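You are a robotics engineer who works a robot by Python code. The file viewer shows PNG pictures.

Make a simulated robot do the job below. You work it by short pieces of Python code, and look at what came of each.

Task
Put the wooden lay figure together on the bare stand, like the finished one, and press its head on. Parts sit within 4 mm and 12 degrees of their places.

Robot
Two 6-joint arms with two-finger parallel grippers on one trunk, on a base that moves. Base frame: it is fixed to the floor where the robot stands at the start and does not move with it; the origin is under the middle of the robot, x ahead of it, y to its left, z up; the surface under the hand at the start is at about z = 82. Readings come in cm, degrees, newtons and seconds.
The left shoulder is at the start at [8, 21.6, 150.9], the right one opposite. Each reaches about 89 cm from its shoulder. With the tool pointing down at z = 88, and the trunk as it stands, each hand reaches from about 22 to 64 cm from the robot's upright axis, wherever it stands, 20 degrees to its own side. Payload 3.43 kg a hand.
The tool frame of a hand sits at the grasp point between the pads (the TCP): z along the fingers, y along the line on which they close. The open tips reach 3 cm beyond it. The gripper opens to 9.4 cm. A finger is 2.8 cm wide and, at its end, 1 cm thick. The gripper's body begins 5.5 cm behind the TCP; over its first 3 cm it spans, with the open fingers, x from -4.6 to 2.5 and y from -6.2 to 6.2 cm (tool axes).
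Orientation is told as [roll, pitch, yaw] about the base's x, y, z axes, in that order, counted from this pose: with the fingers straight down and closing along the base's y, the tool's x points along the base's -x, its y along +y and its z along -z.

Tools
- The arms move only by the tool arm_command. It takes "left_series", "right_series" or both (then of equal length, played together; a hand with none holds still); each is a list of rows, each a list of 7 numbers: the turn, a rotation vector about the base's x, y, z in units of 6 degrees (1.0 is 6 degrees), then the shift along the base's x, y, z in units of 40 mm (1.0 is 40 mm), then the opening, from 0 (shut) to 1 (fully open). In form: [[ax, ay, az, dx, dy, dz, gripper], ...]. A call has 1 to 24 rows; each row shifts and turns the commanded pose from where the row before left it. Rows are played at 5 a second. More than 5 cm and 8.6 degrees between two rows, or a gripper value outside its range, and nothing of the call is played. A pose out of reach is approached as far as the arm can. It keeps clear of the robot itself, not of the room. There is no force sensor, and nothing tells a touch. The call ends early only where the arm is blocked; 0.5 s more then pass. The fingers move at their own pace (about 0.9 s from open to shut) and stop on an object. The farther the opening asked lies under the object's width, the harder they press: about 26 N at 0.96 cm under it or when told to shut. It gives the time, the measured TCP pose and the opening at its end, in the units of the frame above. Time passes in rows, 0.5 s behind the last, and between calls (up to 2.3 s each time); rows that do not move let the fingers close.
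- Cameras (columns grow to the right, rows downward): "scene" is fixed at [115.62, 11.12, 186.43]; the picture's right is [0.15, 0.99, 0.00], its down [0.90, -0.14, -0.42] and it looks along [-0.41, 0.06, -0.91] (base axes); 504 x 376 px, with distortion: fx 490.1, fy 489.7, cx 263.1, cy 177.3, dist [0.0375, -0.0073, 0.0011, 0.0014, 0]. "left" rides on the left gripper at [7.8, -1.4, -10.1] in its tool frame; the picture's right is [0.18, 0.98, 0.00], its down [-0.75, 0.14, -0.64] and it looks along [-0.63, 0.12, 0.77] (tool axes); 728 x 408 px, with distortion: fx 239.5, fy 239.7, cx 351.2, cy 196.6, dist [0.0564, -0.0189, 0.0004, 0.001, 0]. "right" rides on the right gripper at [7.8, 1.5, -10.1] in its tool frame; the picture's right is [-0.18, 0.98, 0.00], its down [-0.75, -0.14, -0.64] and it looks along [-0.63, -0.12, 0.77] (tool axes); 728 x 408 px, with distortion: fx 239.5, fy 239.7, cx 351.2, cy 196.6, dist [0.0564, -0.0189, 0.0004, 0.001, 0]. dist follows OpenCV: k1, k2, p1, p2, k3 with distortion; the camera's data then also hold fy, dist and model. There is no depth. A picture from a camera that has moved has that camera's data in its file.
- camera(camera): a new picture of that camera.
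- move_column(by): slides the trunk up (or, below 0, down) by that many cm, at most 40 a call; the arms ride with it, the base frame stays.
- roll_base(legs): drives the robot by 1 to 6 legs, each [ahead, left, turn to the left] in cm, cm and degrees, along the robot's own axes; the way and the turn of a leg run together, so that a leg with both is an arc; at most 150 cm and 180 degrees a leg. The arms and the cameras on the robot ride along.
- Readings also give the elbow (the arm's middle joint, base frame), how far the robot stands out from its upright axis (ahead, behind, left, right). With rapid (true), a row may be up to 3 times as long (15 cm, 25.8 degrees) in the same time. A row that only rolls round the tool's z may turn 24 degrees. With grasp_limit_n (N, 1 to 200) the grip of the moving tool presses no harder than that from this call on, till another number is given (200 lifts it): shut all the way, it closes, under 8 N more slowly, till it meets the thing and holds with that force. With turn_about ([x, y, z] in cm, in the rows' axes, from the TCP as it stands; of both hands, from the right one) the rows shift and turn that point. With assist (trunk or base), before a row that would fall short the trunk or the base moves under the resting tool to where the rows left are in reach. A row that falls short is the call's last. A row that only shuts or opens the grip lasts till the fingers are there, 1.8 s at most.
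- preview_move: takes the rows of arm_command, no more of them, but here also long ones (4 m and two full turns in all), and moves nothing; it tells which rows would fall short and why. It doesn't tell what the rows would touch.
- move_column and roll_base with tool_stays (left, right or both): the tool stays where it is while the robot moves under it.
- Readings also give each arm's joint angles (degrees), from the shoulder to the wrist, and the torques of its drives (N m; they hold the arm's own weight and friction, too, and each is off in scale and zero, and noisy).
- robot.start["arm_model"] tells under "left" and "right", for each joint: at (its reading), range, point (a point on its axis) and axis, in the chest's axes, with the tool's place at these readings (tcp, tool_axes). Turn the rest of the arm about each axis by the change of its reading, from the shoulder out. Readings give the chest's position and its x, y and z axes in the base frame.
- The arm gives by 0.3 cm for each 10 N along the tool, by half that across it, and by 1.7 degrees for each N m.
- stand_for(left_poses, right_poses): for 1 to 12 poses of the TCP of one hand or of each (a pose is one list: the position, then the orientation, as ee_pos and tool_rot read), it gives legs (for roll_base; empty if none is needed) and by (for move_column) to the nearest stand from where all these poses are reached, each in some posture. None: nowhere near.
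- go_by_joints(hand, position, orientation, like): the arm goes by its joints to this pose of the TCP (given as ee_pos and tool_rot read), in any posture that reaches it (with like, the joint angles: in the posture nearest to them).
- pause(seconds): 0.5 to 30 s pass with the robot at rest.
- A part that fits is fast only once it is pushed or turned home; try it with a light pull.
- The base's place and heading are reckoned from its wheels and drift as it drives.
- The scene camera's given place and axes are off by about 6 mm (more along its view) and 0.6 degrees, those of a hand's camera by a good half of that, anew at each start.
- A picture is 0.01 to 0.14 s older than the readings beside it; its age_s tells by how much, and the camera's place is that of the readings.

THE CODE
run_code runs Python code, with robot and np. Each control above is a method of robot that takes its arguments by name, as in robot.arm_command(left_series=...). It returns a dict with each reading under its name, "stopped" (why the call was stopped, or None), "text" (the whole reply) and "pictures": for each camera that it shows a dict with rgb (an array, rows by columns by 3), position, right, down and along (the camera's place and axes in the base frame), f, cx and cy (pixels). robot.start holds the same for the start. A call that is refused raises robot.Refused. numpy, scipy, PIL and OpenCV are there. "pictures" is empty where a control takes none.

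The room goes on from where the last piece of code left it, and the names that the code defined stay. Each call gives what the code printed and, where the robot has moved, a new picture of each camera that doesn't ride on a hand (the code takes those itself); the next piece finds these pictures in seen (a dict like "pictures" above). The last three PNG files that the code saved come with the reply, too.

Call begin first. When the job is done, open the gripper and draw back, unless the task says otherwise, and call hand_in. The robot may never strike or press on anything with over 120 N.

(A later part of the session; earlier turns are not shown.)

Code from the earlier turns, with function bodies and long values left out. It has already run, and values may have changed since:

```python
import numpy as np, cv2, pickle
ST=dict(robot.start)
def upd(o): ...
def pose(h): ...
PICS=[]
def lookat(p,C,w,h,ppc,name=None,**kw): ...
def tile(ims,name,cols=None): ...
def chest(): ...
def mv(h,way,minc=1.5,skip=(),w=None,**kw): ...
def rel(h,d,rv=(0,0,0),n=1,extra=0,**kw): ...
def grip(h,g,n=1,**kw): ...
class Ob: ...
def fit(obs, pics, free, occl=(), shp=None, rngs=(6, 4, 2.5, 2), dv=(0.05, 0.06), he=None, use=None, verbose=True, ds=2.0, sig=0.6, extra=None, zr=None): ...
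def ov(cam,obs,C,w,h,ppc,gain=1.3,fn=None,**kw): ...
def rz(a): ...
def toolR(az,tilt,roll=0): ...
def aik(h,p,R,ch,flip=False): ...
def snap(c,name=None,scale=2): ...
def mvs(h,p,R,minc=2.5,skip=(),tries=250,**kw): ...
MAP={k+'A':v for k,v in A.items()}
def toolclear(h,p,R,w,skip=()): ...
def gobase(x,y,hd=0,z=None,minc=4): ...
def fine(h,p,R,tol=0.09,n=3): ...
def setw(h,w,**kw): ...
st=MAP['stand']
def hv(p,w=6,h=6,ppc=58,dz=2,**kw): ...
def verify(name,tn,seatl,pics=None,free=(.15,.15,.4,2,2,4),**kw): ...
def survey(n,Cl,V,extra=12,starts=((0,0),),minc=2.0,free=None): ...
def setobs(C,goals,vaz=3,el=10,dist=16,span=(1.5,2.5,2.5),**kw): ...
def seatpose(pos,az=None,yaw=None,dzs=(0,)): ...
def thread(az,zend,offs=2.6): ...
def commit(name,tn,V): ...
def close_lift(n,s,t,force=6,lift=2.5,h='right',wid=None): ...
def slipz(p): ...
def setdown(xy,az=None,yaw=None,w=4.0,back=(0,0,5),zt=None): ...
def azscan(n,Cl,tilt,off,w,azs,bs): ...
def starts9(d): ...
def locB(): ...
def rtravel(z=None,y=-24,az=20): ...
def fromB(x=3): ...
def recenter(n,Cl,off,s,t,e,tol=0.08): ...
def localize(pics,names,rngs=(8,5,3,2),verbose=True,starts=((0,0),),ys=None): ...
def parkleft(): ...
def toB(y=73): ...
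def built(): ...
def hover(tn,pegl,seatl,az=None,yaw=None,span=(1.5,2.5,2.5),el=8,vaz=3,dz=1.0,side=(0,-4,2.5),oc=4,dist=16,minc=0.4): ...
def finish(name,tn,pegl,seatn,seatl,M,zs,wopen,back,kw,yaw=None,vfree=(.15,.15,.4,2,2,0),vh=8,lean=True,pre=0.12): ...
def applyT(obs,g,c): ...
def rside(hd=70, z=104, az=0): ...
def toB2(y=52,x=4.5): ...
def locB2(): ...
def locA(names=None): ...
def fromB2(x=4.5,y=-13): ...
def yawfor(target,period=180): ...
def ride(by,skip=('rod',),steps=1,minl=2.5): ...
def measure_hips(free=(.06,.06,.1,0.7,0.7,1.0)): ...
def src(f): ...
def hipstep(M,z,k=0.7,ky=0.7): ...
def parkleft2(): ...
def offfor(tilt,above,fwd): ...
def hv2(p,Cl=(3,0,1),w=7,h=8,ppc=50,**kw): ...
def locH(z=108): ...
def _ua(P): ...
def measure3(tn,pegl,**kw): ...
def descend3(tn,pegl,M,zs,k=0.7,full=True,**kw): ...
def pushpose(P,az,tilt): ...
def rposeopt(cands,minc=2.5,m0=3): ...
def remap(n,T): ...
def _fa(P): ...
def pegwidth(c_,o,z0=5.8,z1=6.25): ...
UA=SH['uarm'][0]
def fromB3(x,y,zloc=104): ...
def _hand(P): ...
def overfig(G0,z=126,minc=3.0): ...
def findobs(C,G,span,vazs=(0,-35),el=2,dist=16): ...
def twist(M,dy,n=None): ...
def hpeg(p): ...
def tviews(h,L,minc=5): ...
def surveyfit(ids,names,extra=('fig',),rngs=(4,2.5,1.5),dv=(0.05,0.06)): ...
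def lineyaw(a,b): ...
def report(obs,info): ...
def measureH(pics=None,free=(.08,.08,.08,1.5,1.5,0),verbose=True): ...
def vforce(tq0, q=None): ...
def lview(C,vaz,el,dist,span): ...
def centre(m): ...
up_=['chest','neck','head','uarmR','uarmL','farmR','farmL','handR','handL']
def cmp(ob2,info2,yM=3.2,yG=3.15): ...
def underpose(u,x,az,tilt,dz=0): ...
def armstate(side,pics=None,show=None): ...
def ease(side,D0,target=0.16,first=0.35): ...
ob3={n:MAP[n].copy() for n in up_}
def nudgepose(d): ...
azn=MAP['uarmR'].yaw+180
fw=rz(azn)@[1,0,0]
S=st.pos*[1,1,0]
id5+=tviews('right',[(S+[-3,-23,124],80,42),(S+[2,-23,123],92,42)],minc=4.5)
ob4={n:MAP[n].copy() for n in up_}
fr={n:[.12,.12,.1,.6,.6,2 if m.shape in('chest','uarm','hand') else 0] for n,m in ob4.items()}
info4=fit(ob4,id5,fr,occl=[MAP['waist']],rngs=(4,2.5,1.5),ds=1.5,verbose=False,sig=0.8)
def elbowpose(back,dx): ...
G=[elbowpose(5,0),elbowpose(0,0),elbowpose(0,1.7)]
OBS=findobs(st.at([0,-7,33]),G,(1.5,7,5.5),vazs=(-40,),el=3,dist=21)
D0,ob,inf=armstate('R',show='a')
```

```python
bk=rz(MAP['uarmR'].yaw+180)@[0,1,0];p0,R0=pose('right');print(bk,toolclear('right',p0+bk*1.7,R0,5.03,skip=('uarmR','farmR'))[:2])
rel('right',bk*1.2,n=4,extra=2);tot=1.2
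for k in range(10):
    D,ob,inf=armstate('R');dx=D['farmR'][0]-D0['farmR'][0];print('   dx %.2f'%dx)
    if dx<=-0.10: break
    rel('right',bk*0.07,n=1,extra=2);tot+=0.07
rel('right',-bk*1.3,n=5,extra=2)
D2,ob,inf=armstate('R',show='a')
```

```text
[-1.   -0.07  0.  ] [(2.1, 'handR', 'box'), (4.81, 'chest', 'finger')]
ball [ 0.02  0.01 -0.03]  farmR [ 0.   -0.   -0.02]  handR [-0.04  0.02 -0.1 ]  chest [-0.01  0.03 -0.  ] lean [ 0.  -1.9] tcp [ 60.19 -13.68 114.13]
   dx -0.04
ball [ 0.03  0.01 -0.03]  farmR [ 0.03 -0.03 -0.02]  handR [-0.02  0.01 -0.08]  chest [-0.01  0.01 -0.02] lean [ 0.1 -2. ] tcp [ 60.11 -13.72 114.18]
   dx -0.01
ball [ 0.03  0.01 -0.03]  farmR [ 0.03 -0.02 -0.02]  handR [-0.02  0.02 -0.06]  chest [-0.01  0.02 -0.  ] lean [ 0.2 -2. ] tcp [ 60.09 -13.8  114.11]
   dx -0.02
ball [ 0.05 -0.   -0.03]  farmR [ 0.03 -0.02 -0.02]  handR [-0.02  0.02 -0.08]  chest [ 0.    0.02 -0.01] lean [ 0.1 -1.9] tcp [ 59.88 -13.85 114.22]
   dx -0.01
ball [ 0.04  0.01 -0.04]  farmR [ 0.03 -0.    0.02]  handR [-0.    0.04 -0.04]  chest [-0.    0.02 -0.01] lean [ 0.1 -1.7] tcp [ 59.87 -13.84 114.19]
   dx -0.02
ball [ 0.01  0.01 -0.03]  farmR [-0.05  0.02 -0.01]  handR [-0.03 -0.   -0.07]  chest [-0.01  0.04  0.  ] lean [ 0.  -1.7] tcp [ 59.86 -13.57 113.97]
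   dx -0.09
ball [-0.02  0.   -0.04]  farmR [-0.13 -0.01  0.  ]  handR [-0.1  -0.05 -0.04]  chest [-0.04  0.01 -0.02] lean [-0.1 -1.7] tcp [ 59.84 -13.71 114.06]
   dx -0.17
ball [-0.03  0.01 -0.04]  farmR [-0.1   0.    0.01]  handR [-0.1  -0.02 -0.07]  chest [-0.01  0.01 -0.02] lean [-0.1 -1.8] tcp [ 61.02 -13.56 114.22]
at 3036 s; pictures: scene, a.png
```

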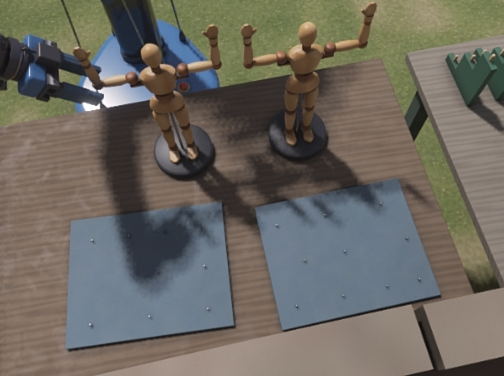

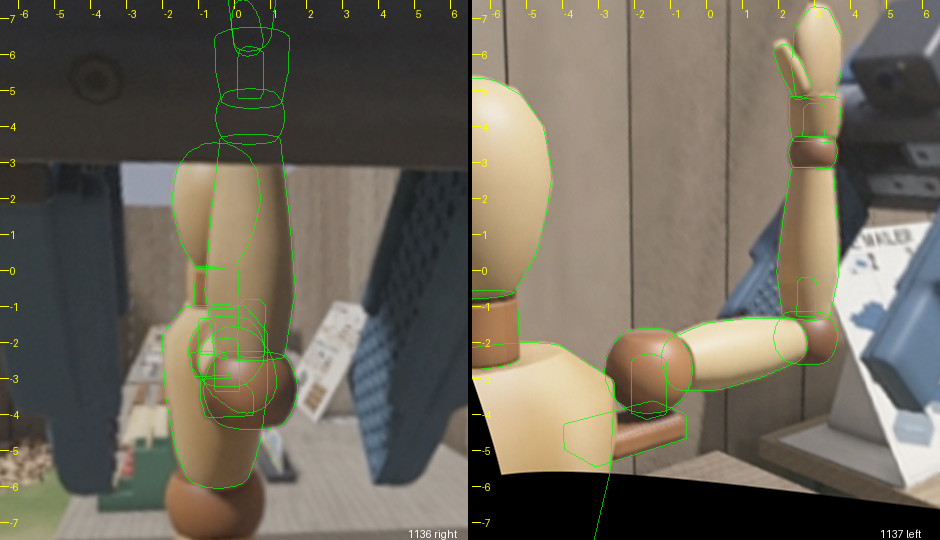

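```python
g=elbowpose(6,0);print(mv('right',[g],minc=0.9,step=0.8))
id6=[snap('left')['id']]
print(rtravel(z=112,y=-34));setw('right',9.4,grasp_limit_n=200)
upd(robot.pause(seconds=30))
id6=[]
for y_,vaz,d_ in ((-6.5,15,22),(-7,-35,22),(-5.5,0,23),(0,0,30),(6,-10,22)):
    id6+=lview(st.at([0,y_,33]),vaz,3,d_,(1.5,7 if d_<25 else 12,6))
print(parkleft2())
id6+=tviews('right',[(S+[-3,-23,124],80,42),(S+[2,-23,123],92,42)],minc=4.5)
ob5={n:MAP[n].copy() for n in up_}
for n in('farmR','handR'): ob5[n].pos[0]-=0.12
info5=fit(ob5,id6,fr,occl=[MAP['waist']],rngs=(4,2.5,1.5),ds=1.5,verbose=False,sig=0.8)
for n in up_: ob5['G'+n]=ob3['G'+n]
cmp(ob5,info5,yM=MAP['fstand'].yaw+0.05,yG=3.15)
print({n:round(ob5[n].yaw-st.yaw,1) for n in('chest','uarmR','uarmL','handR','handL')})
tile([lookat(PICS[k],st.at([0,0,31]),28,18,18,gain=1.2) for k in id6[2:4]],'a',2)
```

```text
(1.39, 'uarmR', 'finger')
(5.85, 'uarmR', 'finger')
1139 (20, 6, 22.3, 13) (7.34, 'head', 'body')
1140 (-39, 3, 22.2, 15) (7.21, 'head', 'body')
1141 (0, 3, 23.7, 8) (7.85, 'head', 'body')
1142 (2, 4, 30.2, 9) (10.95, 'handR', 'finger')
1143 (-14, 3, 22.2, 19) (9.15, 'head', 'finger')
(10.22, 'head', 'finger')
1144 (8.85, 'handR', 'finger')
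1145 (8.71, 'handR', 'finger')
chest  origin mine [  0.08   0.02 -10.03] fin [ 0.07  0.02 -9.88] d [ 0.01 -0.   -0.14] 0.14 | centre d [ 0.01 -0.01 -0.14] 0.14 lean [-1.5 -0.5] [-1.6 -0.3]
neck   origin mine [ 0.   -0.02 -3.84] fin [-0.01 -0.   -3.66] d [ 0.02 -0.02 -0.17] 0.17 | centre d [ 0.03 -0.02 -0.17] 0.18 lean [ 0.9 -0.4] [-0.2  0. ]
head   origin mine [-0.06  0.01 -2.29] fin [-0.02 -0.   -2.29] d [-0.04  0.01  0.  ] 0.05 | centre d [0. 0. 0.] 0.00 lean [ 1.6 -0.1] [0.5 0.1]
uarmR  origin mine [ 0.01 -4.7  -5.94] fin [ 0.01 -4.7  -6.01] d [0.   0.   0.07] 0.07 | centre d [ 0.03 -0.02 -0.01] 0.04 lean [ 0.8 -1. ] [0.1 0.5]
uarmL  origin mine [ 0.01  4.68 -6.02] fin [-0.03  4.71 -5.98] d [ 0.04 -0.03 -0.04] 0.06 | centre d [ 0.04 -0.   -0.11] 0.11 lean [0.2 0.9] [ 0.  -0.4]
farmR  origin mine [  0.03 -10.92  -4.37] fin [ -0.   -10.9   -4.28] d [ 0.03 -0.02 -0.09] 0.10 | centre d [ 0.03 -0.11 -0.09] 0.14 lean [ 0.  -1.4] [0.1 0.1]
farmL  origin mine [ 0.03 10.88 -4.46] fin [-0.03 10.89 -4.26] d [ 0.06 -0.01 -0.19] 0.20 | centre d [ 0.06  0.05 -0.2 ] 0.21 lean [0.1 1.2] [0.2 0.1]
handR  origin mine [  0.05 -11.07   1.14] fin [ -0.04 -10.87   1.23] d [ 0.09 -0.2  -0.09] 0.24 | centre d [ 0.05 -0.24 -0.09] 0.26 lean [ 0.1 -1.4] [ 1.  -0.4]
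handL  origin mine [-0.1  11.03  1.05] fin [-0.02 10.9   1.25] d [-0.08  0.13 -0.21] 0.26 | centre d [-0.06  0.16 -0.21] 0.27 lean [1.  0.4] [ 0.5 -0.4]
[np.float64(3.07), np.float64(3.39), np.float64(3.2), np.float64(3.16)]
{'chest': np.float64(0.7), 'uarmR': np.float64(-90.2), 'uarmL': np.float64(89.8), 'handR': np.float64(1.0), 'handL': np.float64(-180.2)}
at 3101 s; pictures: scene, a.png
```

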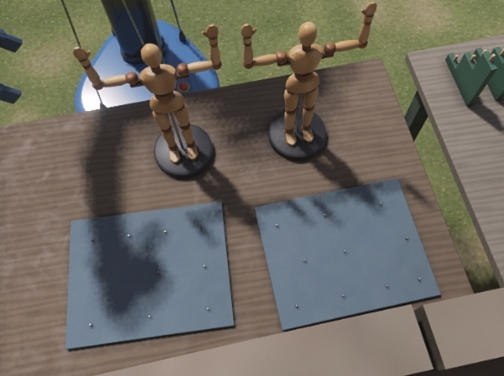

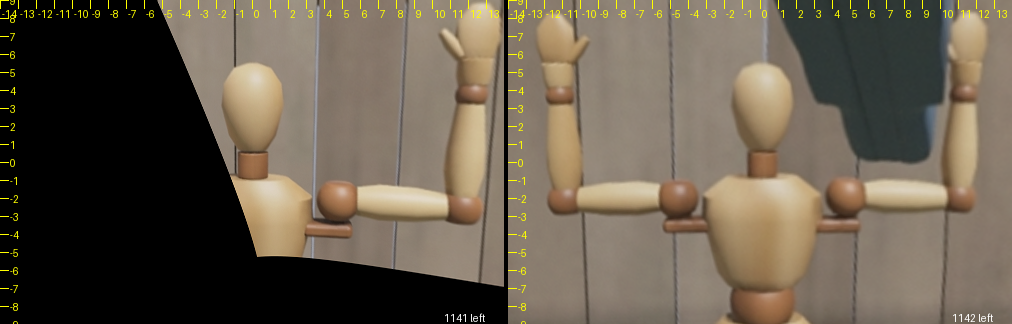

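```python
print(rtravel(z=112,y=-34));grip('right',1,grasp_limit_n=200);grip('left',1,grasp_limit_n=200)
gobase(-18,-15,0)
p=snap('scene');p0_=robot.start['pictures']['scene']
from PIL import Image
A_=p0_['rgb'];B_=p['rgb'];Df=np.clip(np.abs(A_.astype(int)-B_.astype(int))*3,0,255).astype(np.uint8)
Image.fromarray(np.hstack([A_,B_,Df])).save('a.png')
print(ST['left_gripper_width'],ST['right_gripper_width'],pose('left')[0],pose('right')[0])
```

```text
(10.13, 'handR', 'finger')
{'left': (41.5, 'table', 'upper'), 'right': (26.73, 'table', 'finger')}
base [-17.69, -14.8, -0.3] [-18.09, -14.96, 150.56]
9.36 9.4 [-11.26  52.95 122.8 ] [ 28.24 -49.06 111.78]
at 3110 s; pictures: scene, a.png
```

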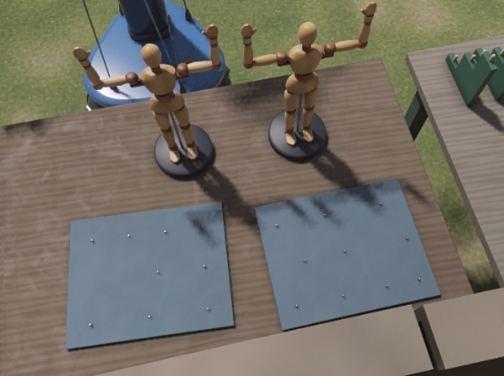

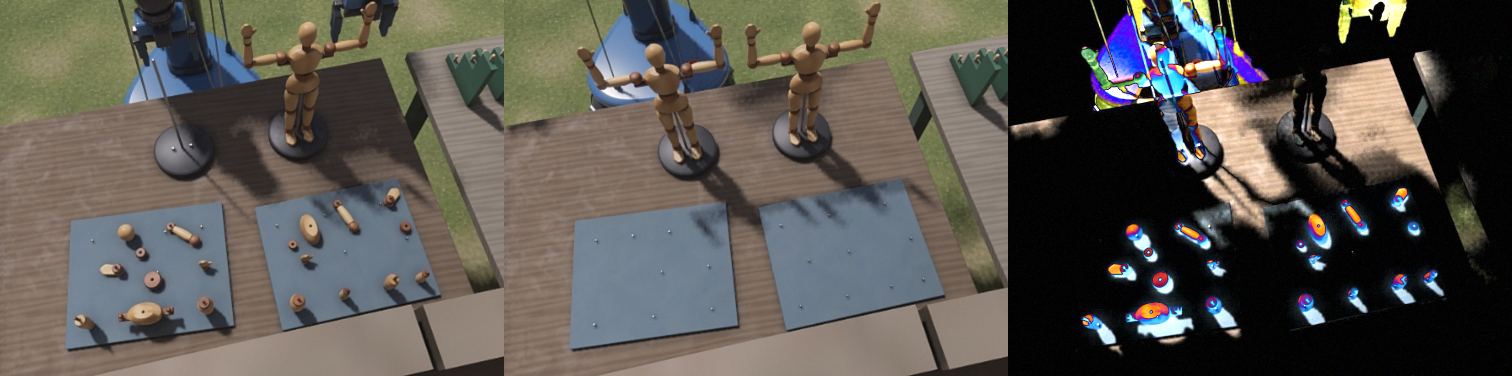

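Request:
hand_in()

```text
Handed in.
```

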